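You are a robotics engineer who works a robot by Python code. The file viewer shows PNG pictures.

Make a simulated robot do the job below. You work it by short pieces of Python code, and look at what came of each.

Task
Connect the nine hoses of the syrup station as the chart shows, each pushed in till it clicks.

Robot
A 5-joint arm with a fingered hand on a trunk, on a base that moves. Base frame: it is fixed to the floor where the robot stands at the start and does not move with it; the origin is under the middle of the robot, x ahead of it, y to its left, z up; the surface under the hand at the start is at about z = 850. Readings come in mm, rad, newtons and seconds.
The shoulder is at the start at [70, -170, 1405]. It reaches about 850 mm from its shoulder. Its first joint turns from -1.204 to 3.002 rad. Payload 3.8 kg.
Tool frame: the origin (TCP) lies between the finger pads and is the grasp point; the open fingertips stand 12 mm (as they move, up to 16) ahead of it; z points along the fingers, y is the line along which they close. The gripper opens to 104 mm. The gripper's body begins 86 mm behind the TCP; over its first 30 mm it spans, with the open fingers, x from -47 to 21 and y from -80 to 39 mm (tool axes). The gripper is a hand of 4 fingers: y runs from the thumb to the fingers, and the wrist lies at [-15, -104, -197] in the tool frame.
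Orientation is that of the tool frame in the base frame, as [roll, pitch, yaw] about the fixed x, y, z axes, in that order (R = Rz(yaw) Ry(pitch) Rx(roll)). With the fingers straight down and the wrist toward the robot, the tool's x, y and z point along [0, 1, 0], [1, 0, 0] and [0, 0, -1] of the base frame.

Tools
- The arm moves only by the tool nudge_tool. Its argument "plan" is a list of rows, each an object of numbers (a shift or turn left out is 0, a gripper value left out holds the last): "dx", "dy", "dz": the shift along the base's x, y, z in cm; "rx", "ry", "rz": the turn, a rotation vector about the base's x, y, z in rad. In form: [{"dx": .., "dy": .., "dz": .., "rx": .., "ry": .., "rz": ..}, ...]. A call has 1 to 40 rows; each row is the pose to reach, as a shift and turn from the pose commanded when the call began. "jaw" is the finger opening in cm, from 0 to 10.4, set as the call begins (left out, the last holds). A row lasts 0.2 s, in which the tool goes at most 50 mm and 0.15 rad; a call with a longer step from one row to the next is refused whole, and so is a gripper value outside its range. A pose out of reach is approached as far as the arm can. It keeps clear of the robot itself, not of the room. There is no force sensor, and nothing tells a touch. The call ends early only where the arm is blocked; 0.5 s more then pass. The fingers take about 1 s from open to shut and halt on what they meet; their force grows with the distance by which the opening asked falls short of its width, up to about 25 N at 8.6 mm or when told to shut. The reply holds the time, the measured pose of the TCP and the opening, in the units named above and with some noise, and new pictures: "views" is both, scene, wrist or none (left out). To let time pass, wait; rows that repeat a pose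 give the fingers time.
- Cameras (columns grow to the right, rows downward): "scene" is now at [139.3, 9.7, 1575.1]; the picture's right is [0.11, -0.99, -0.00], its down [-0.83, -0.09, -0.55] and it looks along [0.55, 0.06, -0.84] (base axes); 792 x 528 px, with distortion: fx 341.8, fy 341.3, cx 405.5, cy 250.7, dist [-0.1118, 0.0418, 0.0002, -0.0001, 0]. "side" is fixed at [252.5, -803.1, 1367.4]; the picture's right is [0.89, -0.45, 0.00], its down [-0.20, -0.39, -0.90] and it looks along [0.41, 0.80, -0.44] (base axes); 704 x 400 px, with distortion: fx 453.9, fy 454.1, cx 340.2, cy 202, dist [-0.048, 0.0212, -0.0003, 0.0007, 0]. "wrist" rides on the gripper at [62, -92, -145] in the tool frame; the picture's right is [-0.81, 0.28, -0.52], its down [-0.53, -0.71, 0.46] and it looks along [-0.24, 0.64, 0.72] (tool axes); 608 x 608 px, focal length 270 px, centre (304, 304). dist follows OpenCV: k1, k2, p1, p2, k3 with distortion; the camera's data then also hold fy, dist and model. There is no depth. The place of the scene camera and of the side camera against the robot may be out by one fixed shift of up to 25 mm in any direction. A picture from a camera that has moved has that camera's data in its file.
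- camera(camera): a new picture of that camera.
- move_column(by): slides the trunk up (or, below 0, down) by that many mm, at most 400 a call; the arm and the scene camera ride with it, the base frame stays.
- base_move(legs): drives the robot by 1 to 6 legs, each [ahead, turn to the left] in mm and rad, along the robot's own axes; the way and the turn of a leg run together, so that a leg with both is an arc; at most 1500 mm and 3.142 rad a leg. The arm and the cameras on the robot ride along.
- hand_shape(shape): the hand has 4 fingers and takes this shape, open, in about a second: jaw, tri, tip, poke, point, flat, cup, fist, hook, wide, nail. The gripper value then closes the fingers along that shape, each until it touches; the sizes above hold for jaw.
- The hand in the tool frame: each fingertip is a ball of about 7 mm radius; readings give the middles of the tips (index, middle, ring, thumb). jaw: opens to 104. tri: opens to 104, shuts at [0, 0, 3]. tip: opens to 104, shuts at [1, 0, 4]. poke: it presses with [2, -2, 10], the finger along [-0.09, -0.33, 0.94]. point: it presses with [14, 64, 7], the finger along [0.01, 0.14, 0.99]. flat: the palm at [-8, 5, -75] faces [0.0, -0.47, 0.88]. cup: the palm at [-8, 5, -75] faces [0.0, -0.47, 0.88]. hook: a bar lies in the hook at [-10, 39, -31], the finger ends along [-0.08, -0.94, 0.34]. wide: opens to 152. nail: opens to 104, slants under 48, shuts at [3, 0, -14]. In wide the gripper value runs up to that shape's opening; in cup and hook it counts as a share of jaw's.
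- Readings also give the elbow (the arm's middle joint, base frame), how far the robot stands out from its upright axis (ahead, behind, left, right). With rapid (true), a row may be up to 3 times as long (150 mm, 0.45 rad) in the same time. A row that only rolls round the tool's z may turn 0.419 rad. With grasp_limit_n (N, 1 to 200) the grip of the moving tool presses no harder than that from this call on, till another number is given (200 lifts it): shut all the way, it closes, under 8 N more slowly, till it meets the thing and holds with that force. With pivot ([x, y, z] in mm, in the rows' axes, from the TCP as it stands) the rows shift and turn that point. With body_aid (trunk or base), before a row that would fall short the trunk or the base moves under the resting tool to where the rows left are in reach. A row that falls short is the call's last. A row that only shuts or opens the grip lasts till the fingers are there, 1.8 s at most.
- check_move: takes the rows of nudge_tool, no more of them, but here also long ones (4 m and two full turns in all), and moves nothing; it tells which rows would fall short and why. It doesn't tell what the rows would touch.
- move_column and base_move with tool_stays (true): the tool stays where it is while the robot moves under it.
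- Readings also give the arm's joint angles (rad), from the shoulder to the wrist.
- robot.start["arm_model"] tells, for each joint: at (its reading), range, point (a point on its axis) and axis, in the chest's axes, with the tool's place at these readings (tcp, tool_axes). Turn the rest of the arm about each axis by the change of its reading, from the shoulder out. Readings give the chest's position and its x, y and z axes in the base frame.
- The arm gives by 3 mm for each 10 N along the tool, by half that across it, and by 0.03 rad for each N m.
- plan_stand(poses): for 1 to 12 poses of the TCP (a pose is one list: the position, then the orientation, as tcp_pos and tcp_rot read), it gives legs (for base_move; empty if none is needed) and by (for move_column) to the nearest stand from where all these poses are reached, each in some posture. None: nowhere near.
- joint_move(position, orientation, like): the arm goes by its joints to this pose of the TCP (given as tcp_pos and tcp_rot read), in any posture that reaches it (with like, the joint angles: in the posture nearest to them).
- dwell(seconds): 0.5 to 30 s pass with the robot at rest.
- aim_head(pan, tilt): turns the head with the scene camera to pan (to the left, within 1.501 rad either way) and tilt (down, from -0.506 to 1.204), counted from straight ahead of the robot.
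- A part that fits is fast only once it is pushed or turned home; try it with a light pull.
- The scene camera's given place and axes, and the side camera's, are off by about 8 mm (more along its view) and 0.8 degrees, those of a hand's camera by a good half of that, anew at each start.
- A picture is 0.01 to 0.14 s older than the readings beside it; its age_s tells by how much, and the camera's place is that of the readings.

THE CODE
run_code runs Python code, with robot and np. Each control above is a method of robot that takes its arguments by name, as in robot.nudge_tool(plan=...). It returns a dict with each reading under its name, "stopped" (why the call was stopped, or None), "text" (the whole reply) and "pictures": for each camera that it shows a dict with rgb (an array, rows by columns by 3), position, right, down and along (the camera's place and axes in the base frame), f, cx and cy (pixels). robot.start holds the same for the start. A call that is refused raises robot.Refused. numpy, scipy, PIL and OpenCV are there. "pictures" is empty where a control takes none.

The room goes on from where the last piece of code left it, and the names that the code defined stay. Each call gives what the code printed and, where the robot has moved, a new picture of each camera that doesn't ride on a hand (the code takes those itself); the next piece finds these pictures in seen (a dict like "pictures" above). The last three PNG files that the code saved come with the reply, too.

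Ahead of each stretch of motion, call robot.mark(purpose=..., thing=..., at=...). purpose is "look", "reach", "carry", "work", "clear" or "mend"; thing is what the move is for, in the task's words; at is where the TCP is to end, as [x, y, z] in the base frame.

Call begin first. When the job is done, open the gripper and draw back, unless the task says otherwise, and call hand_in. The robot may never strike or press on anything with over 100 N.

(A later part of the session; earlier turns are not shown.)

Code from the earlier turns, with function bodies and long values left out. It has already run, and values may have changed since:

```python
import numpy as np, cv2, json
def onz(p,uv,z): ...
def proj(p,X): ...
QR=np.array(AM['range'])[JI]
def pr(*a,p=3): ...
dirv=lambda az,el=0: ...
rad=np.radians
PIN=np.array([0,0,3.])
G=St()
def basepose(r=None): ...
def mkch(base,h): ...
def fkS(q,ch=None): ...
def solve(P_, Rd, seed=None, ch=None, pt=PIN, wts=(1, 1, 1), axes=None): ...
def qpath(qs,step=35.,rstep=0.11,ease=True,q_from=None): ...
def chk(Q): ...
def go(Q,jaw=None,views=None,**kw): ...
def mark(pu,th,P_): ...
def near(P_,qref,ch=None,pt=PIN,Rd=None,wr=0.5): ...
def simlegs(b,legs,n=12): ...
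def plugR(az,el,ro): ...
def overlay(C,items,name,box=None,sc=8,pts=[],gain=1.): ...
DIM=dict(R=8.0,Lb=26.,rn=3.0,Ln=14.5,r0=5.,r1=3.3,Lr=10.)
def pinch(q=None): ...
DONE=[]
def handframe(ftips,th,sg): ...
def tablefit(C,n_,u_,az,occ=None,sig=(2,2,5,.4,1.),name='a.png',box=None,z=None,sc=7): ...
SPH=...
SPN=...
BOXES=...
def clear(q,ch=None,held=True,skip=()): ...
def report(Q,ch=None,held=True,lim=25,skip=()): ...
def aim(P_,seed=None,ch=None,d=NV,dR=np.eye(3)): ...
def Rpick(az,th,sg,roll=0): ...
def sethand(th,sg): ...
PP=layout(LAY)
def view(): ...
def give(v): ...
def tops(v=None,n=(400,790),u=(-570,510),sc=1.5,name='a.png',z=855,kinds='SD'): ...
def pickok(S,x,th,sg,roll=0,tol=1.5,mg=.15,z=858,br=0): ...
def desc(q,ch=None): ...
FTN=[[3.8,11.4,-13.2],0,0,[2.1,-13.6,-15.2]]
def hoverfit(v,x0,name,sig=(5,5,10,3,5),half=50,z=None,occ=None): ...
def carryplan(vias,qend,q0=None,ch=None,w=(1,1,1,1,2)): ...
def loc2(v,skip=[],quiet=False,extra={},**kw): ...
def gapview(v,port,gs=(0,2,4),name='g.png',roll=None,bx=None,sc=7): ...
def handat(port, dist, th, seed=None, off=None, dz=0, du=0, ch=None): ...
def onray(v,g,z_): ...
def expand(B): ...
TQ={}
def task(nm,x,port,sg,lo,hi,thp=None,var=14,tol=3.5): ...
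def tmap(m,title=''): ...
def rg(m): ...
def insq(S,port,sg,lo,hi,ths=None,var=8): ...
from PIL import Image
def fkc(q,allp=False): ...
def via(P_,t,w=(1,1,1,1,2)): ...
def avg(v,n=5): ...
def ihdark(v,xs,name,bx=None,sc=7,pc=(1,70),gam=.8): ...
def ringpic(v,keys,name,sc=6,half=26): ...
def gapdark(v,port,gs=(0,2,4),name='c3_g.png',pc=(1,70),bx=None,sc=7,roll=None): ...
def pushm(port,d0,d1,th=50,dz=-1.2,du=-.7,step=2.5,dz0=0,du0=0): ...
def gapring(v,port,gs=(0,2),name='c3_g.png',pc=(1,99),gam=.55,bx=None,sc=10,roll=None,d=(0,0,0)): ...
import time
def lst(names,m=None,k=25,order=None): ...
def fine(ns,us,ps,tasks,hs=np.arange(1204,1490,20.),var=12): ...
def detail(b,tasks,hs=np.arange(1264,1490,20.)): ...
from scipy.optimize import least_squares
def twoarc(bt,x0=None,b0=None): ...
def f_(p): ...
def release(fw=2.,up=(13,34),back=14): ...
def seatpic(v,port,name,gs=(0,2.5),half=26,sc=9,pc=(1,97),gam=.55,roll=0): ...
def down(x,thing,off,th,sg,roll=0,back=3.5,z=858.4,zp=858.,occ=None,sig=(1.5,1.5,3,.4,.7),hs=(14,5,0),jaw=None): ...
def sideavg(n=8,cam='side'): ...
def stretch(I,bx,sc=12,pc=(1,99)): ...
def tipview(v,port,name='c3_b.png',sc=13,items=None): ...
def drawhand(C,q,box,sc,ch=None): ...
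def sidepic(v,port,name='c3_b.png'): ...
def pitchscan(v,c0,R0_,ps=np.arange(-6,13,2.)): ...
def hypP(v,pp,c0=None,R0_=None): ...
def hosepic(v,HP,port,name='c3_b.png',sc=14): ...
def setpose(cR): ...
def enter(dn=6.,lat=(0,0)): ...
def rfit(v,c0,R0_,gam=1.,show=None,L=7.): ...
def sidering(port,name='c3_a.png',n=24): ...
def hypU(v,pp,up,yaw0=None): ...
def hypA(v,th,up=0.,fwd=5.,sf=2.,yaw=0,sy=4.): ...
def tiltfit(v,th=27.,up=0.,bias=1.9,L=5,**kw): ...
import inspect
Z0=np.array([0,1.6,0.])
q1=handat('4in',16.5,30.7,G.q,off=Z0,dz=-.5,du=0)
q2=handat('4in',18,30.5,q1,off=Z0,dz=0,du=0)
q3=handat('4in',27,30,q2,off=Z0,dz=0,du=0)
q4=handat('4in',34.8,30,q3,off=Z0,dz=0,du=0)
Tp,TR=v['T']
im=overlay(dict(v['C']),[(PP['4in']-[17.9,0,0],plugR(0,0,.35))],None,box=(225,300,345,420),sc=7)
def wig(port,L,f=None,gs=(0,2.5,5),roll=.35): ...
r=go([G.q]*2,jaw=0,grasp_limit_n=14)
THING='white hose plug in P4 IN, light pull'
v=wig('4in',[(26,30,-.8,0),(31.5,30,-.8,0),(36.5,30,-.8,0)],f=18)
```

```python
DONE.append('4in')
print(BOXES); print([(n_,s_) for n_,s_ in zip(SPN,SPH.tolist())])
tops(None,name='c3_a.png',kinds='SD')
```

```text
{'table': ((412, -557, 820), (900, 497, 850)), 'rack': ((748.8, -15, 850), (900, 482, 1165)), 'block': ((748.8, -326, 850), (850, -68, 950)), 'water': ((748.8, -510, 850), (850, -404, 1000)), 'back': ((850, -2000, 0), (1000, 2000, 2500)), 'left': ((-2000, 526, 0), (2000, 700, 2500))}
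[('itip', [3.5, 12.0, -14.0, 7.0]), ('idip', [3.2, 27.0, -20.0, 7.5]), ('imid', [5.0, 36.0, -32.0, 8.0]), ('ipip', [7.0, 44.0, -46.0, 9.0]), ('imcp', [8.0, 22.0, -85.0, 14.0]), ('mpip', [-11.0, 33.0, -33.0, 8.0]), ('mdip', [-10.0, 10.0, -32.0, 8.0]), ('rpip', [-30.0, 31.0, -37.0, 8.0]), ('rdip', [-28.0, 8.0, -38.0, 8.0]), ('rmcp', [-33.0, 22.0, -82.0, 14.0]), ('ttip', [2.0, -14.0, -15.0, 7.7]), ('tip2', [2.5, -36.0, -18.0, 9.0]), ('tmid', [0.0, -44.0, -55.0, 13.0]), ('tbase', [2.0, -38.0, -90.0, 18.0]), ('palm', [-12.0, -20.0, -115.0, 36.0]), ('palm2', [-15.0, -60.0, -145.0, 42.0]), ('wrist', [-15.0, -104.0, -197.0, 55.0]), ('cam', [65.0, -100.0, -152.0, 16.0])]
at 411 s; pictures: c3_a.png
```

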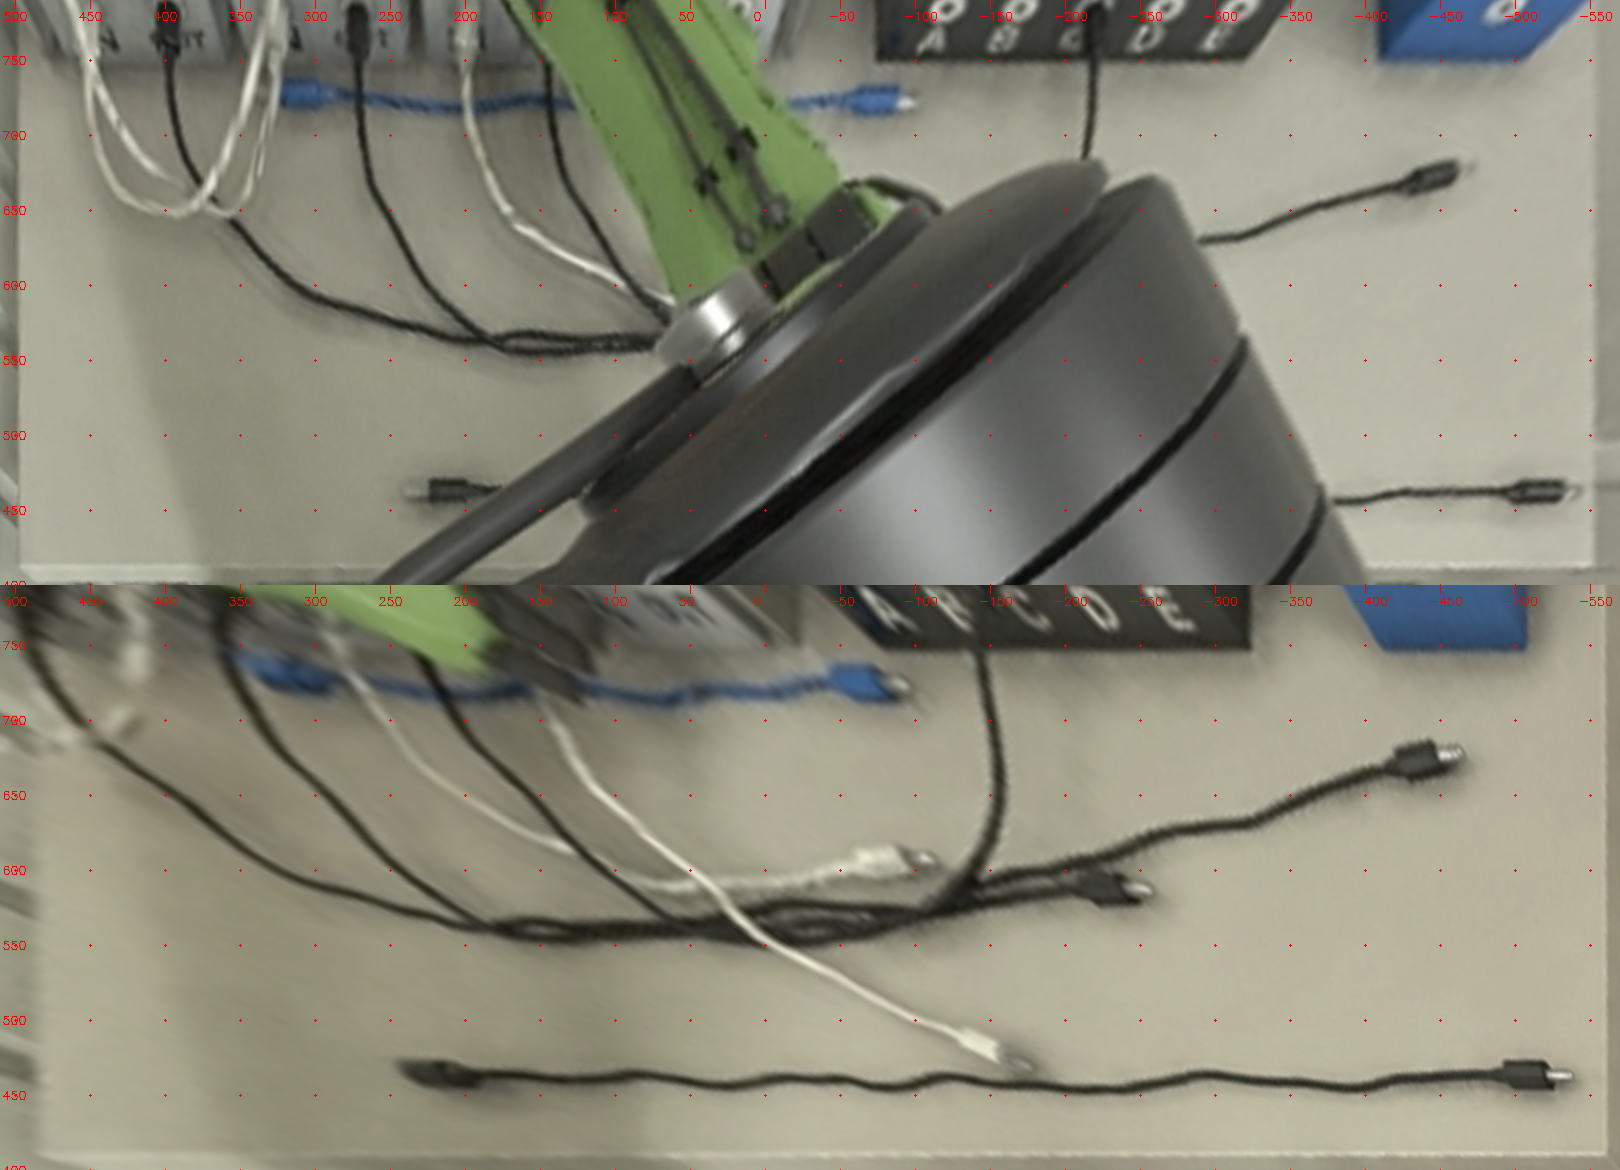

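```python
sethand(30,1)
def poseat(P_,th,seed=None,ch=None,az=0):
    sv=(G.c,G.Rp,G.tip,G.ax);m_,F=handframe(FTN,rad(th),G.sg);G.tip=m_;G.ax=F[:,0]
    q,ro,e=aim(np.array(P_,float),seed,ch,d=dirv(rad(az)));G.c,G.Rp,G.tip,G.ax=sv
    if e>.2: print('AIM ERR',e)
    return q
for th_ in (30,36,42):
  for az_ in (0,-10):
    q=poseat([739.5,-32.5,862],th_,az=az_);print(th_,az_,desc(q));report([q],held=False,lim=15)
```

```text
AIM ERR 4.901842119048055
30 0 q [ 0.55  0.63  0.17 -0.62  2.32] pinch [737. -32. 865.] az 0 el 1 roll 17 cam [ 726.   17. 1038.] wrist [ 635.   28. 1039.] elbow [ 421.   62. 1225.]
clear table/rpip:0@0 table/itip:3@0 table/idip:3@0 rack/tip2:3@0 table/mpip:5@0 rack/ttip:6@0 rack/cam:7@0 table/rdip:9@0 table/imid:11@0 table/ttip:11@0 block/idip:11@0 table/mdip:12@0 | margin 0.14
AIM ERR 8.85004007097632
30 -10 q [ 0.57  0.63  0.15 -0.66  2.49] pinch [735. -31. 866.] az -8 el 3 roll 21 cam [ 726.    8. 1042.] wrist [ 638.   35. 1041.] elbow [ 424.   68. 1228.]
clear table/rpip:-1@0 rack/tip2:0@0 table/idip:3@0 table/itip:4@0 table/mpip:4@0 rack/ttip:6@0 rack/cam:7@0 table/rdip:9@0 table/imid:10@0 table/mdip:12@0 table/ttip:13@0 | margin 0.12
AIM ERR 0.29259578763965843
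36 0 q [ 0.53  0.63  0.18 -0.56  2.42] pinch [739. -32. 862.] az -2 el 5 roll 21 cam [ 719.    9. 1037.] wrist [ 628.   25. 1032.] elbow [ 417.   60. 1221.]
clear table/rpip:-7@0 table/idip:-1@0 table/mpip:-1@0 rack/tip2:0@0 table/itip:1@0 table/rdip:3@0 rack/ttip:3@0 table/imid:6@0 table/mdip:7@0 table/ttip:9@0 block/idip:10@0 table/ipip:14@0 | margin 0.14
AIM ERR 3.8713417886109585
36 -10 q [ 0.55  0.62  0.16 -0.6   2.59] pinch [737. -32. 864.] az -12 el 6 roll 24 cam [ 718.    1. 1040.] wrist [ 632.   32. 1035.] elbow [ 421.   66. 1224.]
clear table/rpip:-8@0 rack/tip2:-3@0 table/mpip:-2@0 table/idip:-1@0 table/itip:2@0 rack/ttip:3@0 table/rdip:4@0 table/imid:5@0 table/mdip:8@0 table/ipip:12@0 table/ttip:12@0 rack/cam:15@0 | margin 0.12
42 0 q [ 0.37  0.63  0.4  -0.6   2.6 ] pinch [739. -32. 862.] az -5 el 10 roll 23 cam [ 704.    3. 1036.] wrist [ 615.   23. 1023.] elbow [ 390.   36. 1198.]
clear table/rpip:-12@0 table/mpip:-5@0 table/idip:-3@0 table/rdip:-1@0 table/itip:0@0 rack/tip2:0@0 table/imid:3@0 rack/ttip:3@0 table/mdip:5@0 table/ipip:10@0 table/ttip:10@0 block/idip:11@0 | margin 0.37
42 -10 q [ 0.49  0.62  0.24 -0.59  2.72] pinch [740. -32. 862.] az -16 el 10 roll 28 cam [ 708.   -6. 1038.] wrist [ 625.   31. 1027.] elbow [ 409.   57. 1212.]
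clear table/rpip:-14@0 table/mpip:-7@0 rack/tip2:-6@0 table/idip:-5@0 table/itip:-1@0 table/rdip:-1@0 table/imid:0@0 rack/ttip:2@0 table/mdip:4@0 table/ipip:5@0 table/ttip:11@0 table/rmcp:14@0 | margin 0.21
at 411 s; pictures: none, as the robot has not moved
```

```python
ITC=np.array([3.5,6.2,-14.])
SPHo=SPH.copy()
def dragq(P_,ch,seed,uw=.05):
    def f(q):
        p_,R=fkS(q,ch);e=p_+R@ITC-P_;cl=clear(q,ch,held=False);pen=[]
        for k,d in cl.items():
            lim=np.full(len(d),5.)
            if k=='table': lim[SPN.index('itip')]=-5;lim[SPN.index('idip')]=1.
            pen.append((lim-d).clip(0))
        return np.r_[e*[1,uw,1],np.concatenate(pen)*.7,(q-seed)*.5]
    so=least_squares(f,seed,bounds=(QR[:,0]+.06,QR[:,1]-.06));return so.x,np.linalg.norm(so.fun[:-5])
b0,h0=basepose()
for nm,b_ in (('here',b0),('M',np.array([-10,-190,rad(80)])),('M2',np.array([-10,-100,rad(65)]))):
    for h in (1443,1400,1360):
        ch=mkch(b_,h);best=None
        for sd_ in ([.5,.6,.3,-.7,2.3],[.2,.3,.6,-.9,2.4],[.4,.1,.6,-.9,1.9]):
            q,e=dragq(np.array([737,-38,858.6]),ch,np.array(sd_))
            if best is None or e<best[1]: best=(q,e)
        print(nm,h,round(best[1],1),desc(best[0],ch));report([best[0]],ch,held=False,lim=9)
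```

```text
here 1443 1.1 q [ 0.51  0.63  0.24 -0.63  2.01] pinch [735. -23. 861.] az 17 el -5 roll 11 cam [ 725.   44. 1028.] wrist [ 635.   29. 1038.] elbow [ 415.   57. 1219.]
clear table/itip:1@0 table/idip:3@0 table/rpip:4@0 block/imid:5@0 block/ipip:5@0 table/ttip:6@0 table/mpip:7@0 rack/cam:8@0 | margin 0.2
here 1400 44.0 q [ 0.22  0.47  0.8  -0.35  2.88] pinch [735. 159. 840.] az -6 el 25 roll 50 cam [651. 106. 991.] wrist [566. 124. 961.] elbow [ 335.   49. 1111.]
clear table/imcp:-19@0 table/itip:-17@0 table/mdip:-17@0 table/rmcp:-15@0 table/palm:-12@0 table/rdip:-10@0 table/idip:-8@0 table/ttip:-8@0 table/imid:-6@0 table/ipip:-6@0 table/mpip:1@0 3out/tmid:4@0 | margin 0.12
here 1360 44.0 q [ 0.13  0.51  1.06 -0.54  2.94] pinch [735. 158. 840.] az -7 el 26 roll 49 cam [649. 108. 990.] wrist [565. 128. 960.] elbow [ 325.   21. 1071.]
clear table/imcp:-19@0 table/itip:-17@0 table/mdip:-17@0 table/rmcp:-15@0 table/palm:-12@0 table/rdip:-9@0 table/ttip:-9@0 table/idip:-8@0 table/imid:-6@0 table/ipip:-6@0 table/mpip:1@0 3out/tmid:4@0 | margin 0.06
M 1443 3.1 q [ 0.37  0.73  0.17 -0.77  2.55] pinch [733. -65. 861.] az 20 el -1 roll 7 cam [ 705.    8. 1023.] wrist [ 615.  -11. 1026.] elbow [ 412.  -72. 1218.]
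clear table/itip:2@0 table/rpip:3@0 block/idip:3@0 block/imid:4@0 table/idip:5@0 table/ttip:5@0 block/itip:5@0 block/ipip:5@0 table/mpip:8@0 table/rdip:8@0 | margin 0.14
M 1400 0.6 q [ 0.56  0.75  0.12 -0.98  2.51] pinch [736. -25. 860.] az 12 el -5 roll 8 cam [ 728.   51. 1023.] wrist [ 637.   43. 1033.] elbow [ 425.  -36. 1206.]
clear table/itip:1@0 table/idip:4@0 table/ttip:4@0 table/rpip:5@0 rack/cam:5@0 block/imid:6@0 rack/ttip:8@0 block/ipip:8@0 table/mpip:9@0 | margin 0.09
M 1360 28.5 q [ 0.51  0.65  0.49 -0.43  1.34] pinch [710. 227. 861.] az 96 el -6 roll -6 cam [ 595.  226. 1000.] wrist [ 592.  135. 1009.] elbow [ 399.  -31. 1139.]
clear rack/ipip:-12@0 rack/imid:-4@0 rack/mpip:-2@0 rack/rpip:-1@0 table/ttip:2@0 table/tip2:2@0 3in/ipip:3@0 rack/idip:4@0 3out/rmcp:4@0 3in/mpip:5@0 table/itip:6@0 rack/rmcp:6@0 | margin 0.46
M2 1443 1.4 q [ 0.51  0.64  0.25 -0.85  2.36] pinch [735. -34. 861.] az 17 el -5 roll 13 cam [ 728.   27. 1031.] wrist [ 638.   13. 1042.] elbow [ 423.  -50. 1219.]
clear table/itip:1@0 table/idip:2@0 table/rpip:4@0 block/imid:4@0 rack/cam:5@0 block/idip:5@0 block/ipip:5@0 table/mpip:7@0 table/ttip:7@0 | margin 0.22
M2 1400 16.3 q [ 0.74  0.49  0.25 -0.72  2.27] pinch [727. 184. 868.] az 30 el 4 roll 28 cam [ 703.  188. 1047.] wrist [ 618.  152. 1045.] elbow [ 413.   28. 1200.]
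clear table/rpip:-4@0 3in/tip2:-1@0 table/mpip:1@0 rack/ipip:1@0 table/idip:2@0 rack/imid:2@0 rack/idip:4@0 table/itip:5@0 3in/ttip:6@0 table/imid:7@0 3in/tmid:7@0 3out/imcp:7@0 | margin 0.22
M2 1360 44.1 q [ 0.35  0.52  0.72 -0.45  2.93] pinch [734. 170. 840.] az 8 el 25 roll 50 cam [667.  96. 991.] wrist [581.  91. 961.] elbow [ 381.  -63. 1094.]
clear table/imcp:-19@0 table/itip:-17@0 table/mdip:-17@0 table/rmcp:-15@0 table/palm:-11@0 table/rdip:-10@0 table/ttip:-8@0 table/idip:-7@0 table/imid:-6@0 table/ipip:-5@0 table/mpip:1@0 3out/tmid:4@0 | margin 0.07
at 411 s; pictures: none, as the robot has not moved
```

```python
qd,e=dragq(np.array([738.5,-38,858.6]),G.ch,np.array([.5,.6,.3,-.7,2.3]));print(e,desc(qd));Pd=pinch(qd)
qh=near(Pd+[-1,0,19],qd,wr=2)
Qa=release(fw=4,up=(13,20),back=0)
P1=pinch(Qa[-1]);vi=carryplan([(P1+pinch(qh))/2+[-4,0,14]],qh,q0=Qa[-1])
Qb=qpath(vi+[qh],q_from=Qa[-1],step=32)
report(Qa,held=False,lim=12,skip=['4in']);report(Qb,held=False,lim=15);print(len(Qa),len(Qb),chk(np.array(list(Qa)+list(Qb))))
for q in Qa: print(desc(q))
```

```text
1.4406045537824426 q [ 0.52  0.62  0.25 -0.64  1.99] pinch [736.  -9. 861.] az 18 el -5 roll 11 cam [ 727.   57. 1028.] wrist [ 637.   40. 1040.] elbow [ 416.   62. 1218.]
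q [ 0.3   0.61  0.9  -1.21  2.32] pinch [720.  32. 912.] az 5 el -4 roll 11 cam [ 722.   98. 1079.] wrist [ 631.  103. 1088.] elbow [ 374.   27. 1186.]
clear  | margin 0.5
clear rack/cam:3@4 rack/itip:6@6 block/ipip:7@6 rack/ttip:9@6 4in/ttip:11@0 rack/tip2:13@6 4in/tip2:14@2 block/imid:14@6 | margin 0.53
4 7 every row is in reach
q [ 0.32  0.54  0.88 -1.15  2.48] pinch [716.  78. 895.] az 0 el 0 roll 19 cam [ 711.  121. 1070.] wrist [ 620.  134. 1073.] elbow [ 368.   49. 1176.]
q [ 0.32  0.54  0.88 -1.15  2.48] pinch [716.  78. 895.] az 0 el 0 roll 19 cam [ 711.  121. 1070.] wrist [ 620.  134. 1073.] elbow [ 368.   49. 1176.]
q [ 0.28  0.56  0.96 -1.21  2.5 ] pinch [713.  74. 905.] az 0 el 0 roll 18 cam [ 707.  120. 1079.] wrist [ 616.  133. 1082.] elbow [ 363.   39. 1175.]
q [ 0.27  0.57  1.02 -1.25  2.5 ] pinch [712.  73. 916.] az 0 el 0 roll 17 cam [ 706.  121. 1090.] wrist [ 615.  134. 1092.] elbow [ 362.   33. 1175.]
at 411 s; pictures: scene, side
```

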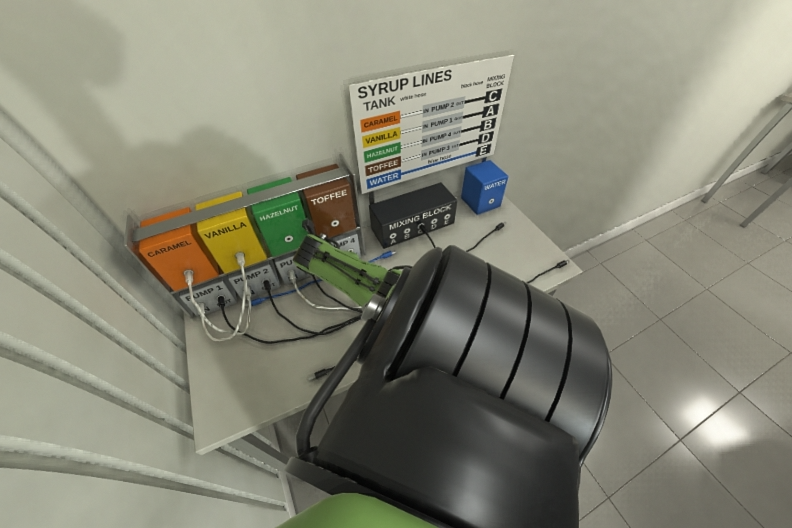

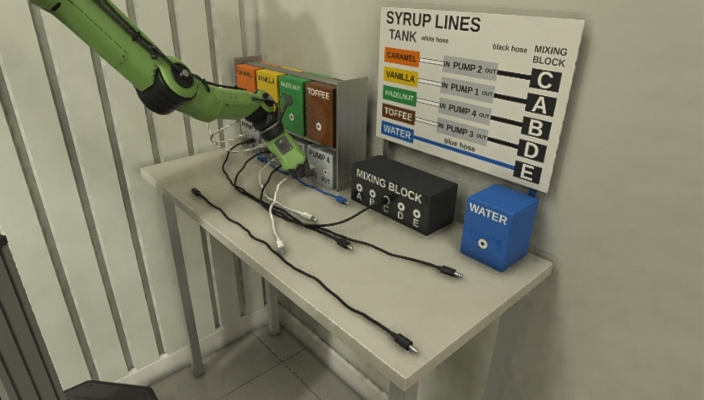

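```python
qd,e=dragq(np.array([737.5,-36,858.6]),G.ch,np.array([.5,.6,.3,-.7,2.3]),uw=.15);print(e,desc(qd));Pd=pinch(qd);report([qd],held=False,lim=9)
qh=near(Pd+[-1,0,19],qd,wr=2)
vi=carryplan([(P1+pinch(qh))/2+[-9,0,14]],qh,q0=Qa[-1])
Qb=qpath(vi+[qh],q_from=Qa[-1],step=30)
report(Qb,held=False,lim=15);print(len(Qa),len(Qb),chk(np.array(list(Qa)+list(Qb))))
mark('clear','white hose plug in P4 IN',fkS(Qa[-1])[0]);r=go(Qa,jaw=2.2,grasp_limit_n=200)
mark('reach','blue hose',fkS(qh)[0]);r=go(Qb,jaw=.3,views='wrist')
v=avg(loc2(view()),2);Tp,TR=v['T'];pr('tips',[(Tp+TR@np.array(r['fingertips'][i])).round(1) for i in (0,3)])
im=v['avg'].copy();im=(np.clip(im/np.percentile(im,99),0,1)**.8*255).astype(np.uint8);im=cv2.resize(im,None,fx=2,fy=2,interpolation=cv2.INTER_CUBIC)
for n_ in (715,725,735,749):
    for a_ in proj(v['C'],np.array([[n_,u_,853.3 if n_<749 else 850] for u_ in range(-100,60,10)]))*2: cv2.circle(im,tuple(a_.round().astype(int).tolist()),2,(255,0,0) if n_!=725 else (0,255,0),-1)
Image.fromarray(im).save('c3_a.png')
```

```text
1.4654445768870838 q [ 0.51  0.63  0.23 -0.62  2.02] pinch [735. -25. 861.] az 16 el -4 roll 11 cam [ 724.   42. 1028.] wrist [ 634.   28. 1038.] elbow [ 415.   57. 1219.]
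clear table/itip:1@0 table/idip:3@0 table/rpip:4@0 block/imid:4@0 block/ipip:5@0 table/ttip:6@0 table/mpip:7@0 rack/cam:8@0 | margin 0.2
q [ 0.28  0.62  0.91 -1.24  2.33] pinch [715.  24. 912.] az 4 el -5 roll 10 cam [ 720.   93. 1078.] wrist [ 629.  100. 1088.] elbow [ 372.   23. 1186.]
clear rack/cam:6@4 block/imid:6@6 block/ipip:7@6 rack/ttip:10@6 4in/ttip:11@0 block/idip:12@6 rack/tip2:13@6 | margin 0.53
4 7 every row is in reach
t 412.4 stop None pinch [710.8  74.  915.8] err [-1.4  1.5 -0.5] [-0.06 -0.06  0.55] gap 22.2 dq [-0.015  0.     0.025 -0.009 -0.001] base [ -3.2 178.1] 42.04 1442.9
t 414.3 stop None pinch [731.5 -22.  879. ] err [-2.6  2.6 -0.9] [-0.17  0.15  0.33] gap 2.9 dq [-0.017 -0.001  0.032 -0.018  0.005] base [ -3.2 178.1] 42.04 1442.9
marks p4m maxres 0.02 d [ 0.6  0.4  0.2 -0.1  0.2 -0.2] pinch [732.  -22.5 879.1] off [-2.   2.1 -0.7]
tips [array([735.1, -31.5, 877.4]), array([731.2, -13.6, 881.8])]
at 414 s; pictures: scene, side, c3_a.png
```

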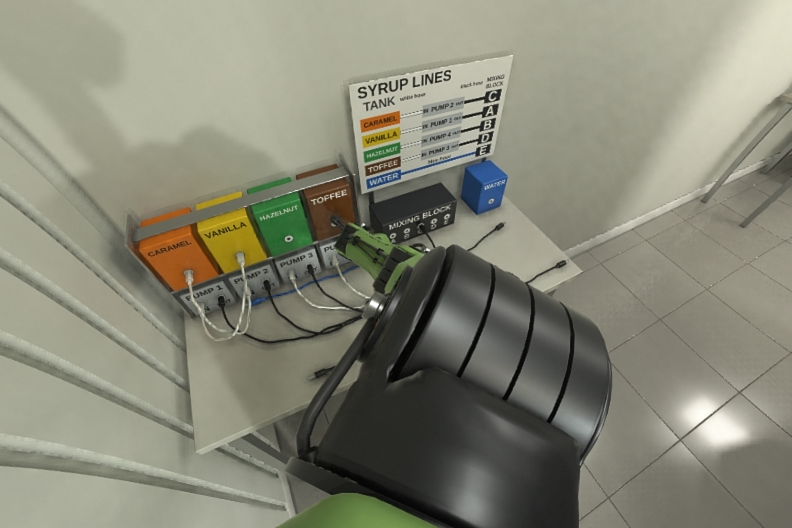

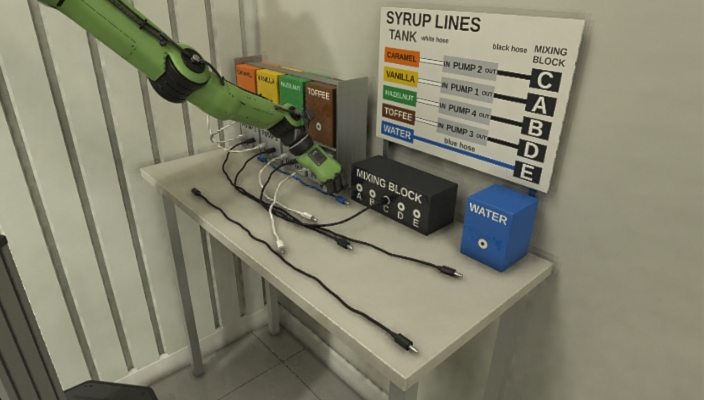

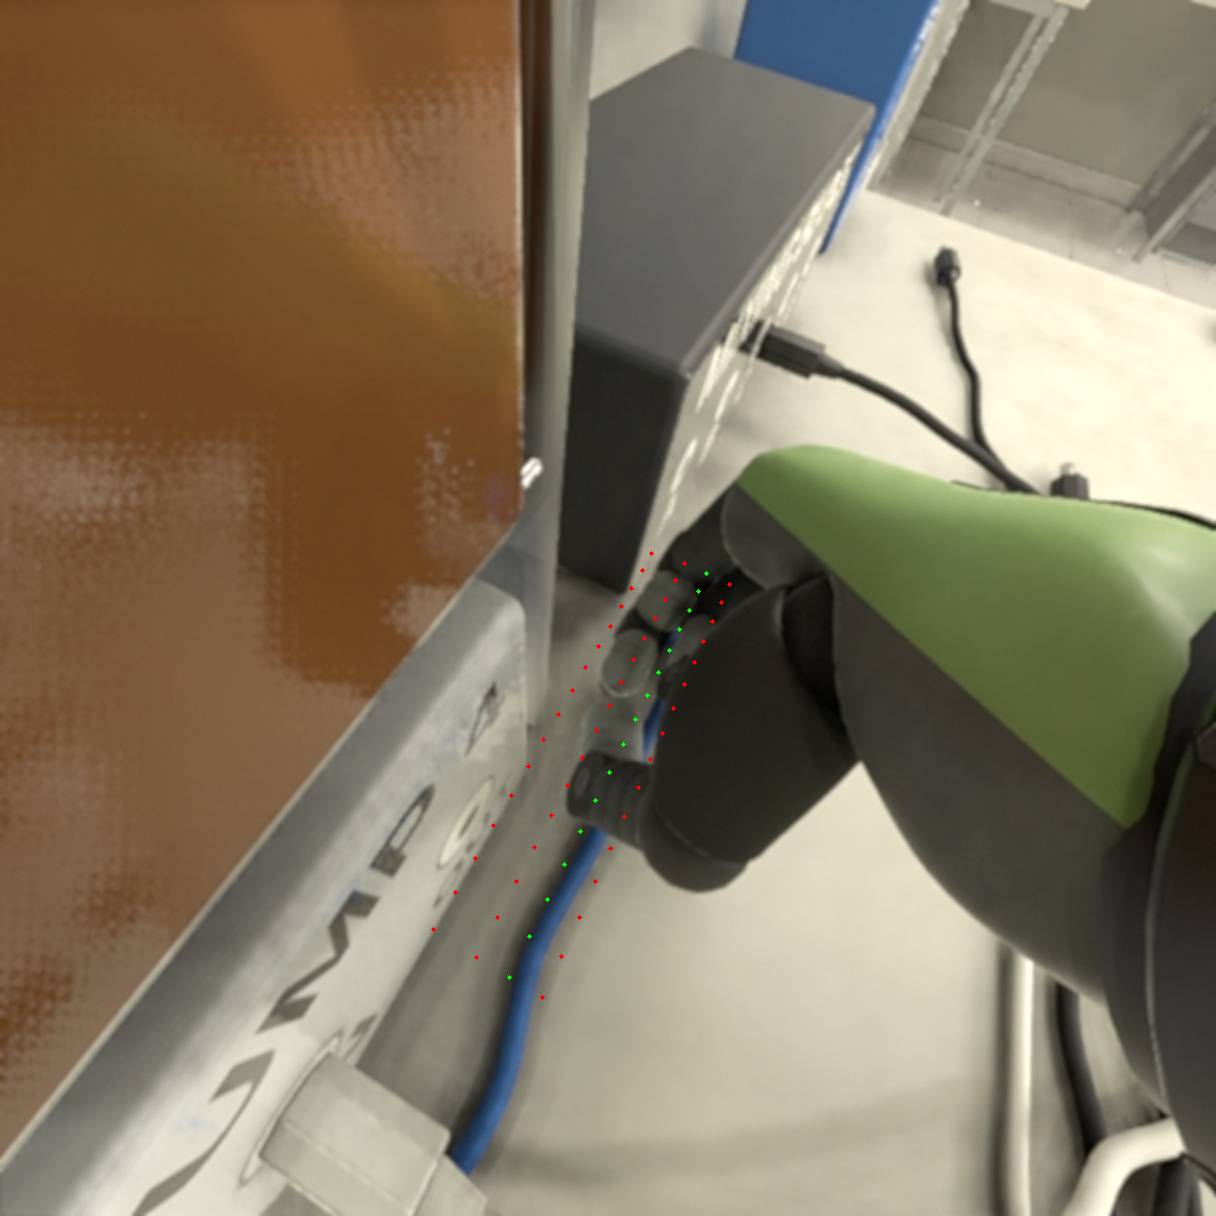

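```python
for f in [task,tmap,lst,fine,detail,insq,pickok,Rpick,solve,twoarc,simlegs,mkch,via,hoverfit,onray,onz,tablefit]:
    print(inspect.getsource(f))
print(type(TQ), list(TQ.keys()) if isinstance(TQ,dict) else TQ)
Image.fromarray(stretch(v['avg'],(345,140,435,210),14,(0,90))).save('c3_a.png')
```

```text
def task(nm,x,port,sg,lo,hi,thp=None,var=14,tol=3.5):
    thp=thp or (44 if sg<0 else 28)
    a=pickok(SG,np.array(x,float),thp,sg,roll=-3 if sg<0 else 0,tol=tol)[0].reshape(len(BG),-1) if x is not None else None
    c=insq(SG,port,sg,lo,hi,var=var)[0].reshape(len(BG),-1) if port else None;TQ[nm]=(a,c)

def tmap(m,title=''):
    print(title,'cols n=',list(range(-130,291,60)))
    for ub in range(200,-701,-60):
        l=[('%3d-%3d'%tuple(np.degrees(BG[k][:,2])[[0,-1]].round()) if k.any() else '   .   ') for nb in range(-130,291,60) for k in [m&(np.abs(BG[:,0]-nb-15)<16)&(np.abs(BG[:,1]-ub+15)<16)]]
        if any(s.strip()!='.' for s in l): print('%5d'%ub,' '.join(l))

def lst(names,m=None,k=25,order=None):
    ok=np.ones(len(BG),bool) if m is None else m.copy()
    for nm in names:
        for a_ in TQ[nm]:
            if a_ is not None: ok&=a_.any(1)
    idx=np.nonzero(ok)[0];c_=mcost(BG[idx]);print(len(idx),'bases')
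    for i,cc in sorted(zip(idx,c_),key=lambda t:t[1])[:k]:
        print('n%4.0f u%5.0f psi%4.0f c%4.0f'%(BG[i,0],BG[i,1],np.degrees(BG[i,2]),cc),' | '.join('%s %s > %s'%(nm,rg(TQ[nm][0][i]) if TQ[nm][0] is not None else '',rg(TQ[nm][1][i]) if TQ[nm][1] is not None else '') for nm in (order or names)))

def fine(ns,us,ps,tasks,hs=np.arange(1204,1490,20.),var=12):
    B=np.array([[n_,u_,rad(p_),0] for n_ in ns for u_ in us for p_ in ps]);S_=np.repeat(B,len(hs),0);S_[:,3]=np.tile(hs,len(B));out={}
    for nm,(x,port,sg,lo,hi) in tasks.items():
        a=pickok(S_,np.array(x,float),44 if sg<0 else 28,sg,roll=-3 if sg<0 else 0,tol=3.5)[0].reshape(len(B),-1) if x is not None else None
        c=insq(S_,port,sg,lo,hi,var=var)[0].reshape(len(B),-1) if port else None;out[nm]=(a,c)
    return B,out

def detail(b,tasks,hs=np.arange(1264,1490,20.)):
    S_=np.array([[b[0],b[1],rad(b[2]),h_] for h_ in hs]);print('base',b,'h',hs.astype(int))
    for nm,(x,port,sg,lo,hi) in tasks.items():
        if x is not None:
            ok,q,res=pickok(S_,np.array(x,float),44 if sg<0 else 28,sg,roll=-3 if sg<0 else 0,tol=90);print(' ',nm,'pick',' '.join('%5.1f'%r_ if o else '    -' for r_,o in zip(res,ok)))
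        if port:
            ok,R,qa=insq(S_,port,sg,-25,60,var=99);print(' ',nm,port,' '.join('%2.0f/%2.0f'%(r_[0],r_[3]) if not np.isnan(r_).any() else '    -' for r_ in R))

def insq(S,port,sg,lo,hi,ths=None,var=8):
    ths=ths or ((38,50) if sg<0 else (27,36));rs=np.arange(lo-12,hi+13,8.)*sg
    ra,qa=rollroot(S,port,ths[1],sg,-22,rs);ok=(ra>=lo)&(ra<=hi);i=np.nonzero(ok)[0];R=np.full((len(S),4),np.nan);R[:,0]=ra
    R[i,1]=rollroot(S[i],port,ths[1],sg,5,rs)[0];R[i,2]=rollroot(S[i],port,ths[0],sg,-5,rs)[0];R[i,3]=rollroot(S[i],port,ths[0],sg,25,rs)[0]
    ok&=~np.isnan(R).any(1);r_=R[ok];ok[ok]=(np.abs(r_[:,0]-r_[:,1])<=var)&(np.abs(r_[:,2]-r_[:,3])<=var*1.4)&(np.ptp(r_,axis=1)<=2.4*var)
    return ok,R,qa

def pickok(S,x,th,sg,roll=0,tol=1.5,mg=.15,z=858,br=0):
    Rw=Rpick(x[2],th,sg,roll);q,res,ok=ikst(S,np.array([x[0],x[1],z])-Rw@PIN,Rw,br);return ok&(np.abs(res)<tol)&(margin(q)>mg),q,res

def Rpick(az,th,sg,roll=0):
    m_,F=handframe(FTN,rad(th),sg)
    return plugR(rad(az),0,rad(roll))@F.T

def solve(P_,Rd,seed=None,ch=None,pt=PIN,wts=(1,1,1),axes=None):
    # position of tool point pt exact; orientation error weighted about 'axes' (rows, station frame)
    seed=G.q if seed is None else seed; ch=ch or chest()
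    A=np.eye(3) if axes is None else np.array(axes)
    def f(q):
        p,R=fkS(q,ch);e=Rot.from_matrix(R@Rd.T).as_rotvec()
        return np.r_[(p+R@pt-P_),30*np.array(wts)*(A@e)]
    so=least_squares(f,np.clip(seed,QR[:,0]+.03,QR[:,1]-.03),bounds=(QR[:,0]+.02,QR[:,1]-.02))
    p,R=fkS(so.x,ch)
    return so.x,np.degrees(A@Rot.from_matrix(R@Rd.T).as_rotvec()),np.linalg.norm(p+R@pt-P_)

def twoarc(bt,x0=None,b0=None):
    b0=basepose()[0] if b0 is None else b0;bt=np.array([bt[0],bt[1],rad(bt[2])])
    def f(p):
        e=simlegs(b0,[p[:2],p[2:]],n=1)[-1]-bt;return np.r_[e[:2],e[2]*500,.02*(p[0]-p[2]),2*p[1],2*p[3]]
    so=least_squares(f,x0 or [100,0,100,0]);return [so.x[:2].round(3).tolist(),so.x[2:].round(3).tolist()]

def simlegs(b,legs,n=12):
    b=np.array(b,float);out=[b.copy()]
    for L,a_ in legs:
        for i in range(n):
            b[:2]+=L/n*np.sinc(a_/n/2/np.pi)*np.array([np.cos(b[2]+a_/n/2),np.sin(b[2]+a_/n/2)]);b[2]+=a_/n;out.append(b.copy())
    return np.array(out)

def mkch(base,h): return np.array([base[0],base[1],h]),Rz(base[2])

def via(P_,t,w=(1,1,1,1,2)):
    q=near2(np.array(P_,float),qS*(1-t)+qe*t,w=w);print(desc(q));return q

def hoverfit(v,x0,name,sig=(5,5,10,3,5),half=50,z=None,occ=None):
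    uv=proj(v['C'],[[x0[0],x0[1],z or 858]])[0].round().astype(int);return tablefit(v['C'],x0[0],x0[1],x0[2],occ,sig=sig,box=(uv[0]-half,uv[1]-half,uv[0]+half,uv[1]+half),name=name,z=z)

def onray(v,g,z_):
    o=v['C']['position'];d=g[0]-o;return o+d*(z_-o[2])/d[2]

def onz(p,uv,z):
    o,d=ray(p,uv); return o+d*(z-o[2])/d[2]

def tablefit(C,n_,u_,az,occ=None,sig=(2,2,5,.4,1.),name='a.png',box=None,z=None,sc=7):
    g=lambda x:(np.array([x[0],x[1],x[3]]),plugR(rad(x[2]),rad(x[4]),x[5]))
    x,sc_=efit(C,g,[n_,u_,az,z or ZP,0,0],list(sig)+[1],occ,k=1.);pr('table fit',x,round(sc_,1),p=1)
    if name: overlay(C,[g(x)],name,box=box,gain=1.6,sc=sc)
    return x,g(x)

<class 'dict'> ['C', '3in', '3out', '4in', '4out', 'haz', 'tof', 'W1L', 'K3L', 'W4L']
at 414 s; pictures: c3_a.png
```

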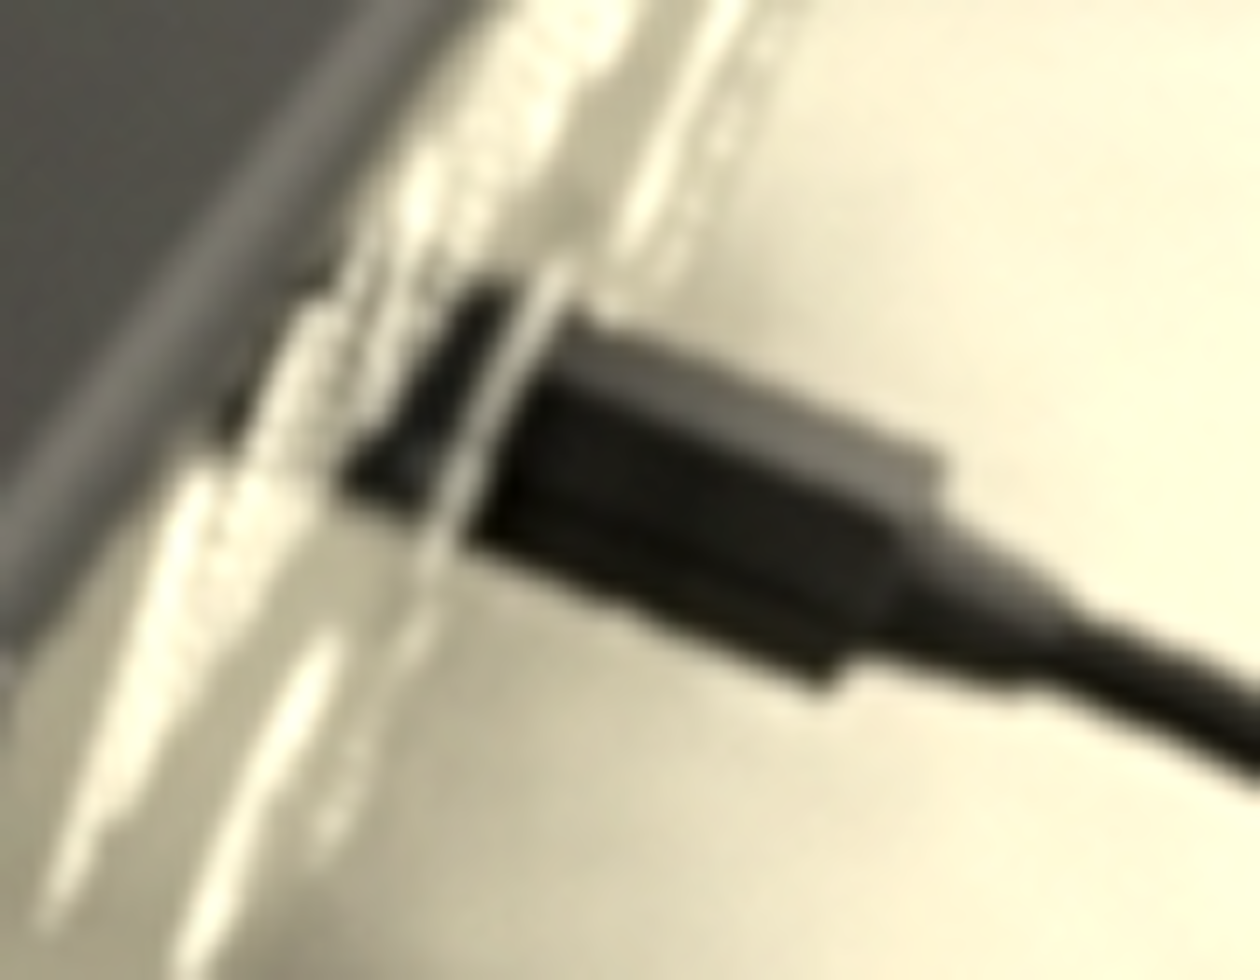

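```python
TK={'haz':([480,-146,-111],'haz',-1,-15,35),'tof':([603,-75,-86],'tof',-1,-15,35)}
t0=time.time() if 'time' in globals() else None
B,out=fine(range(-70,171,40),range(-310,91,40),range(44,105,6),TK)
hs_=np.arange(1204,1490,20.)
ok=np.ones(len(B),bool)
for nm in TK:
    for a_ in out[nm]: ok&=a_.any(1)
print(ok.sum(),[ (nm,[int(a_.any(1).sum()) for a_ in out[nm]]) for nm in TK])
rg2=lambda m:('%d-%d'%(hs_[m][0],hs_[m][-1]) if m.any() else '-')
for i in np.nonzero(ok)[0][:70]: print(B[i,:2],round(np.degrees(B[i,2])),' | '.join('%s %s > %s'%(nm,rg2(out[nm][0][i]),rg2(out[nm][1][i])) for nm in TK))
```

```text
39 [('haz', [158, 476]), ('tof', [328, 376])]
[ -70. -270.] 92 haz 1464-1484 > 1304-1304 | tof 1364-1384 > 1404-1424
[ -70. -230.] 92 haz 1484-1484 > 1344-1384 | tof 1384-1404 > 1444-1464
[ -70. -190.] 86 haz 1464-1484 > 1344-1384 | tof 1364-1384 > 1424-1464
[ -70. -150.] 80 haz 1424-1464 > 1324-1364 | tof 1344-1364 > 1424-1444
[ -70. -150.] 86 haz 1484-1484 > 1384-1404 | tof 1384-1404 > 1464-1464
[ -70. -110.] 80 haz 1464-1484 > 1364-1404 | tof 1364-1384 > 1444-1464
[-70. -70.] 80 haz 1464-1484 > 1404-1424 | tof 1384-1404 > 1464-1464
[-70. -30.] 80 haz 1484-1484 > 1424-1444 | tof 1404-1424 > 1484-1484
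[ -30. -310.] 92 haz 1444-1464 > 1284-1364 | tof 1324-1344 > 1404-1484
[ -30. -270.] 92 haz 1464-1484 > 1344-1424 | tof 1364-1384 > 1444-1484
[ -30. -230.] 86 haz 1444-1464 > 1324-1424 | tof 1344-1364 > 1424-1484
[ -30. -230.] 92 haz 1484-1484 > 1384-1444 | tof 1404-1404 > 1464-1484
[ -30. -190.] 86 haz 1464-1484 > 1364-1464 | tof 1364-1384 > 1464-1484
[ -30. -150.] 80 haz 1424-1444 > 1364-1464 | tof 1344-1364 > 1444-1484
[ -30. -150.] 86 haz 1484-1484 > 1404-1484 | tof 1384-1404 > 1484-1484
[ -30. -110.] 74 haz 1404-1404 > 1344-1424 | tof 1324-1324 > 1444-1484
[ -30. -110.] 80 haz 1444-1464 > 1404-1484 | tof 1364-1384 > 1464-1484
[-30. -70.] 74 haz 1404-1444 > 1384-1464 | tof 1344-1364 > 1464-1484
[-30. -70.] 80 haz 1464-1484 > 1424-1484 | tof 1384-1404 > 1484-1484
[-30. -30.] 68 haz 1384-1404 > 1364-1424 | tof 1324-1324 > 1444-1484
[-30. -30.] 74 haz 1424-1464 > 1424-1484 | tof 1364-1384 > 1484-1484
[-30.  10.] 62 haz 1364-1384 > 1344-1364 | tof 1304-1304 > 1444-1444
[-30.  10.] 68 haz 1404-1424 > 1404-1464 | tof 1344-1364 > 1464-1484
[-30.  50.] 68 haz 1424-1444 > 1424-1464 | tof 1364-1364 > 1484-1484
[  10. -310.] 92 haz 1464-1464 > 1304-1444 | tof 1324-1344 > 1424-1484
[  10. -270.] 92 haz 1464-1484 > 1364-1484 | tof 1364-1384 > 1464-1484
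[  10. -230.] 92 haz 1484-1484 > 1404-1484 | tof 1384-1404 > 1484-1484
[  10. -190.] 86 haz 1444-1464 > 1384-1484 | tof 1364-1384 > 1464-1484
[  10. -150.] 86 haz 1464-1484 > 1424-1484 | tof 1384-1404 > 1484-1484
[  10. -110.] 80 haz 1424-1444 > 1404-1484 | tof 1364-1364 > 1484-1484
[10. 10.] 68 haz 1384-1404 > 1424-1484 | tof 1324-1344 > 1484-1484
[10. 50.] 56 haz 1344-1344 > 1344-1384 | tof 1284-1284 > 1444-1444
[10. 50.] 62 haz 1364-1384 > 1404-1464 | tof 1324-1324 > 1484-1484
[10. 90.] 56 haz 1344-1364 > 1384-1424 | tof 1304-1304 > 1464-1464
[10. 90.] 62 haz 1384-1404 > 1424-1484 | tof 1324-1344 > 1484-1484
[  50. -310.] 98 haz 1484-1484 > 1384-1484 | tof 1384-1404 > 1464-1484
[  50. -270.] 92 haz 1484-1484 > 1384-1484 | tof 1364-1364 > 1464-1484
[  50. -230.] 92 haz 1484-1484 > 1404-1484 | tof 1384-1404 > 1484-1484
[50. 90.] 56 haz 1324-1344 > 1404-1464 | tof 1284-1284 > 1484-1484
at 414 s; pictures: none, as the robot has not moved
```

```python
def idealclear(port,sg,th,roll,dist,done,lim=20):
    # clearance of the hand (no arm) for a given tilt and roll at a port
    Rw=Rpick(0,th,sg,roll);p_=PP[port]-[dist,0,0]-Rw@PIN;P_=SPH[:,:3]@Rw.T+p_;rr=SPH[:,3];out=[]
    for k,(lo,hi) in BOXES.items():
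        d=np.maximum(np.array(lo)-P_,P_-hi);d=np.linalg.norm(d.clip(0),axis=1)+d.max(1).clip(max=0)-rr
        if d.min()<lim: out.append((round(d.min()),k,SPN[d.argmin()]))
    for k in done:
        d=P_-PP[k];a_=(-d[:,0]);d[:,0]=a_-a_.clip(0,26);e=np.linalg.norm(d,axis=1)-rr-7.7
        d[:,0]=a_-a_.clip(26,70);e=np.minimum(e,np.linalg.norm(d,axis=1)-rr-4)
        if e.min()<lim: out.append((round(e.min()),k,SPN[e.argmin()]))
    return sorted(out)
for roll in (10,18,25,32,40):
    print(roll,idealclear('4out',1,31,roll,15,DONE+['tof','haz']))
for port in ('haz','tof'):
  for roll in (-20,-10,0,10):
    print(port,roll,idealclear(port,-1,50,roll,14,DONE+(['haz'] if port=='tof' else [])))
```

```text
10 [(-12, 'tof', 'palm2'), (3, '4in', 'tip2'), (5, 'rack', 'tip2')]
18 [(-23, 'tof', 'palm2'), (5, 'rack', 'tip2'), (6, '4in', 'tip2')]
25 [(-24, 'tof', 'palm2'), (5, 'rack', 'tip2'), (10, '4in', 'tip2')]
32 [(-17, 'tof', 'palm2'), (5, 'rack', 'tip2'), (14, '4in', 'tip2')]
40 [(-3, 'tof', 'palm2'), (5, 'rack', 'tip2'), (19, '4in', 'tip2')]
haz -20 [(3, 'rack', 'rpip')]
haz -10 [(3, 'rack', 'rpip')]
haz 0 [(3, 'rack', 'rpip')]
haz 10 [(3, 'rack', 'rpip')]
tof -20 [(3, 'rack', 'rpip')]
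tof -10 [(3, 'rack', 'rpip')]
tof 0 [(3, 'rack', 'rpip')]
tof 10 [(3, 'rack', 'rpip')]
at 414 s; pictures: none, as the robot has not moved
```

```python
TK={'haz':([480,-146,-111],'haz',-1,-15,35),'tof':([603,-75,-86],'tof',-1,-15,35),'4out':([462,212,90],'4out',1,17,42)}
B,out=fine(range(-90,111,20),range(-150,201,25),range(32,87,3),TK)
okk={nm:[a_.any(1) for a_ in out[nm]] for nm in TK}
print({nm:[int(a_.sum()) for a_ in okk[nm]] for nm in TK})
base_ok=okk['haz'][0]&okk['haz'][1]&okk['tof'][0]&okk['tof'][1]
for lab,m in (('all',base_ok&okk['4out'][0]&okk['4out'][1]),('pick too',base_ok&okk['4out'][0]),('ins too',base_ok&okk['4out'][1]),('4out only',okk['4out'][0]&okk['4out'][1])):
    idx=np.nonzero(m)[0];print(lab,len(idx))
    for i in idx[::max(1,len(idx)//22)]: print('  ',B[i,:2],round(np.degrees(B[i,2])),' | '.join('%s %s > %s'%(nm,rg2(out[nm][0][i]),rg2(out[nm][1][i])) for nm in TK))
```

```text
{'haz': [1214, 1459], 'tof': [1458, 816], '4out': [528, 1066]}
all 0
pick too 98
   [ -90. -150.] 83 haz 1464-1484 > 1344-1364 | tof 1364-1384 > 1424-1424 | 4out 1264-1304 > -
   [ -70. -150.] 80 haz 1424-1464 > 1324-1364 | tof 1344-1364 > 1424-1444 | 4out 1224-1264 > -
   [ -70. -125.] 80 haz 1444-1464 > 1364-1404 | tof 1364-1384 > 1444-1464 | 4out 1244-1284 > -
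   [ -70. -100.] 80 haz 1464-1484 > 1384-1424 | tof 1384-1384 > 1444-1464 | 4out 1244-1284 > -
   [-70. -75.] 83 haz 1484-1484 > 1424-1444 | tof 1404-1424 > 1484-1484 | 4out 1264-1284 > -
   [-70. -25.] 77 haz 1464-1484 > 1424-1424 | tof 1384-1404 > 1464-1464 | 4out 1244-1264 > -
   [ -50. -150.] 83 haz 1464-1484 > 1384-1444 | tof 1364-1384 > 1464-1484 | 4out 1244-1264 > -
   [ -50. -125.] 80 haz 1444-1464 > 1364-1444 | tof 1364-1384 > 1444-1484 | 4out 1224-1264 > -
   [ -50. -100.] 77 haz 1424-1444 > 1364-1444 | tof 1344-1364 > 1444-1484 | 4out 1224-1244 > -
   [-50. -75.] 74 haz 1424-1444 > 1364-1424 | tof 1344-1364 > 1444-1484 | 4out 1224-1244 > -
   [-50. -50.] 68 haz 1384-1404 > 1324-1364 | tof 1304-1324 > 1424-1444 | 4out 1204-1224 > -
   [-50. -50.] 80 haz 1484-1484 > 1424-1484 | tof 1404-1404 > 1484-1484 | 4out 1244-1264 > -
   [-50. -25.] 77 haz 1464-1484 > 1424-1464 | tof 1384-1404 > 1484-1484 | 4out 1224-1244 > -
   [-50.  25.] 68 haz 1424-1444 > 1404-1424 | tof 1344-1364 > 1464-1464 | 4out 1204-1244 > -
   [ -30. -150.] 86 haz 1484-1484 > 1404-1484 | tof 1384-1404 > 1484-1484 | 4out 1244-1264 > -
   [ -30. -125.] 86 haz 1484-1484 > 1424-1484 | tof 1404-1424 > 1484-1484 | 4out 1244-1264 > -
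   [ -30. -100.] 83 haz 1464-1484 > 1424-1484 | tof 1384-1404 > 1484-1484 | 4out 1244-1264 > -
   [-30. -75.] 80 haz 1464-1484 > 1424-1484 | tof 1384-1404 > 1484-1484 | 4out 1224-1244 > -
   [-30. -50.] 77 haz 1444-1464 > 1424-1484 | tof 1364-1384 > 1484-1484 | 4out 1224-1244 > -
   [-30. -25.] 74 haz 1424-1464 > 1424-1484 | tof 1364-1384 > 1484-1484 | 4out 1204-1224 > -
   [-30.   0.] 71 haz 1424-1444 > 1424-1464 | tof 1364-1364 > 1484-1484 | 4out 1224-1224 > -
   [-30.  25.] 68 haz 1404-1424 > 1404-1464 | tof 1344-1364 > 1484-1484 | 4out 1224-1224 > -
   [ -10. -150.] 86 haz 1464-1484 > 1424-1484 | tof 1384-1404 > 1484-1484 | 4out 1224-1244 > -
   [ -10. -100.] 80 haz 1444-1464 > 1424-1484 | tof 1364-1384 > 1484-1484 | 4out 1204-1224 > -
   [  10. -125.] 83 haz 1444-1484 > 1424-1484 | tof 1364-1384 > 1484-1484 | 4out 1204-1204 > -
ins too 1
   [ 70. 150.] 47 haz 1304-1304 > 1384-1404 | tof 1264-1264 > 1464-1464 | 4out - > 1464-1464
4out only 296
   [ -90. -150.] 71 haz - > - | tof 1244-1264 > - | 4out 1204-1224 > 1204-1244
   [-90. -50.] 65 haz 1364-1384 > - | tof 1284-1304 > - | 4out 1224-1264 > 1304-1324
   [-90.  25.] 47 haz - > - | tof - > - | 4out 1204-1264 > 1204-1344
   [-90.  75.] 32 haz - > - | tof - > - | 4out 1204-1484 > 1204-1304
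   [-90. 100.] 47 haz 1304-1324 > - | tof 1224-1244 > - | 4out 1284-1404 > 1224-1344
   [-90. 150.] 38 haz 1264-1284 > - | tof 1204-1204 > - | 4out 1344-1484 > 1204-1324
   [ -70. -125.] 71 haz - > - | tof 1264-1284 > 1384-1404 | 4out 1204-1204 > 1304-1324
   [-70.  25.] 50 haz - > - | tof 1204-1204 > - | 4out 1204-1244 > 1244-1384
   [-70.  75.] 41 haz - > - | tof - > - | 4out 1204-1324 > 1224-1364
   [-70. 100.] 53 haz 1364-1364 > - | tof 1284-1304 > - | 4out 1244-1304 > 1384-1384
   [-70. 150.] 47 haz 1344-1364 > - | tof 1284-1284 > - | 4out 1264-1384 > 1364-1384
   [-50. -25.] 62 haz 1364-1364 > - | tof 1264-1284 > - | 4out 1204-1204 > 1364-1404
   [-50.  75.] 35 haz - > - | tof - > - | 4out 1204-1204 > 1224-1384
   [-50. 100.] 47 haz 1304-1324 > - | tof 1244-1264 > - | 4out 1224-1304 > 1324-1404
   [-50. 150.] 38 haz 1264-1284 > - | tof 1204-1224 > - | 4out 1284-1484 > 1224-1404
   [-50. 200.] 38 haz 1304-1324 > - | tof 1244-1264 > - | 4out 1304-1484 > 1304-1404
   [-30.  75.] 53 haz 1344-1344 > - | tof 1284-1284 > - | 4out 1224-1224 > 1404-1444
   [-30. 125.] 38 haz - > - | tof - > - | 4out 1204-1364 > 1244-1444
   [-30. 175.] 38 haz 1304-1304 > - | tof 1224-1244 > - | 4out 1264-1484 > 1304-1424
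   [-10. 125.] 32 haz - > - | tof - > - | 4out 1204-1484 > 1244-1444
   [-10. 175.] 35 haz 1264-1284 > - | tof 1204-1224 > - | 4out 1244-1484 > 1264-1464
   [ 10. 150.] 38 haz 1264-1284 > - | tof 1204-1224 > - | 4out 1244-1284 > 1284-1484
   [ 30. 175.] 38 haz 1284-1304 > - | tof 1244-1244 > - | 4out 1264-1264 > 1344-1484
at 414 s; pictures: none, as the robot has not moved
```

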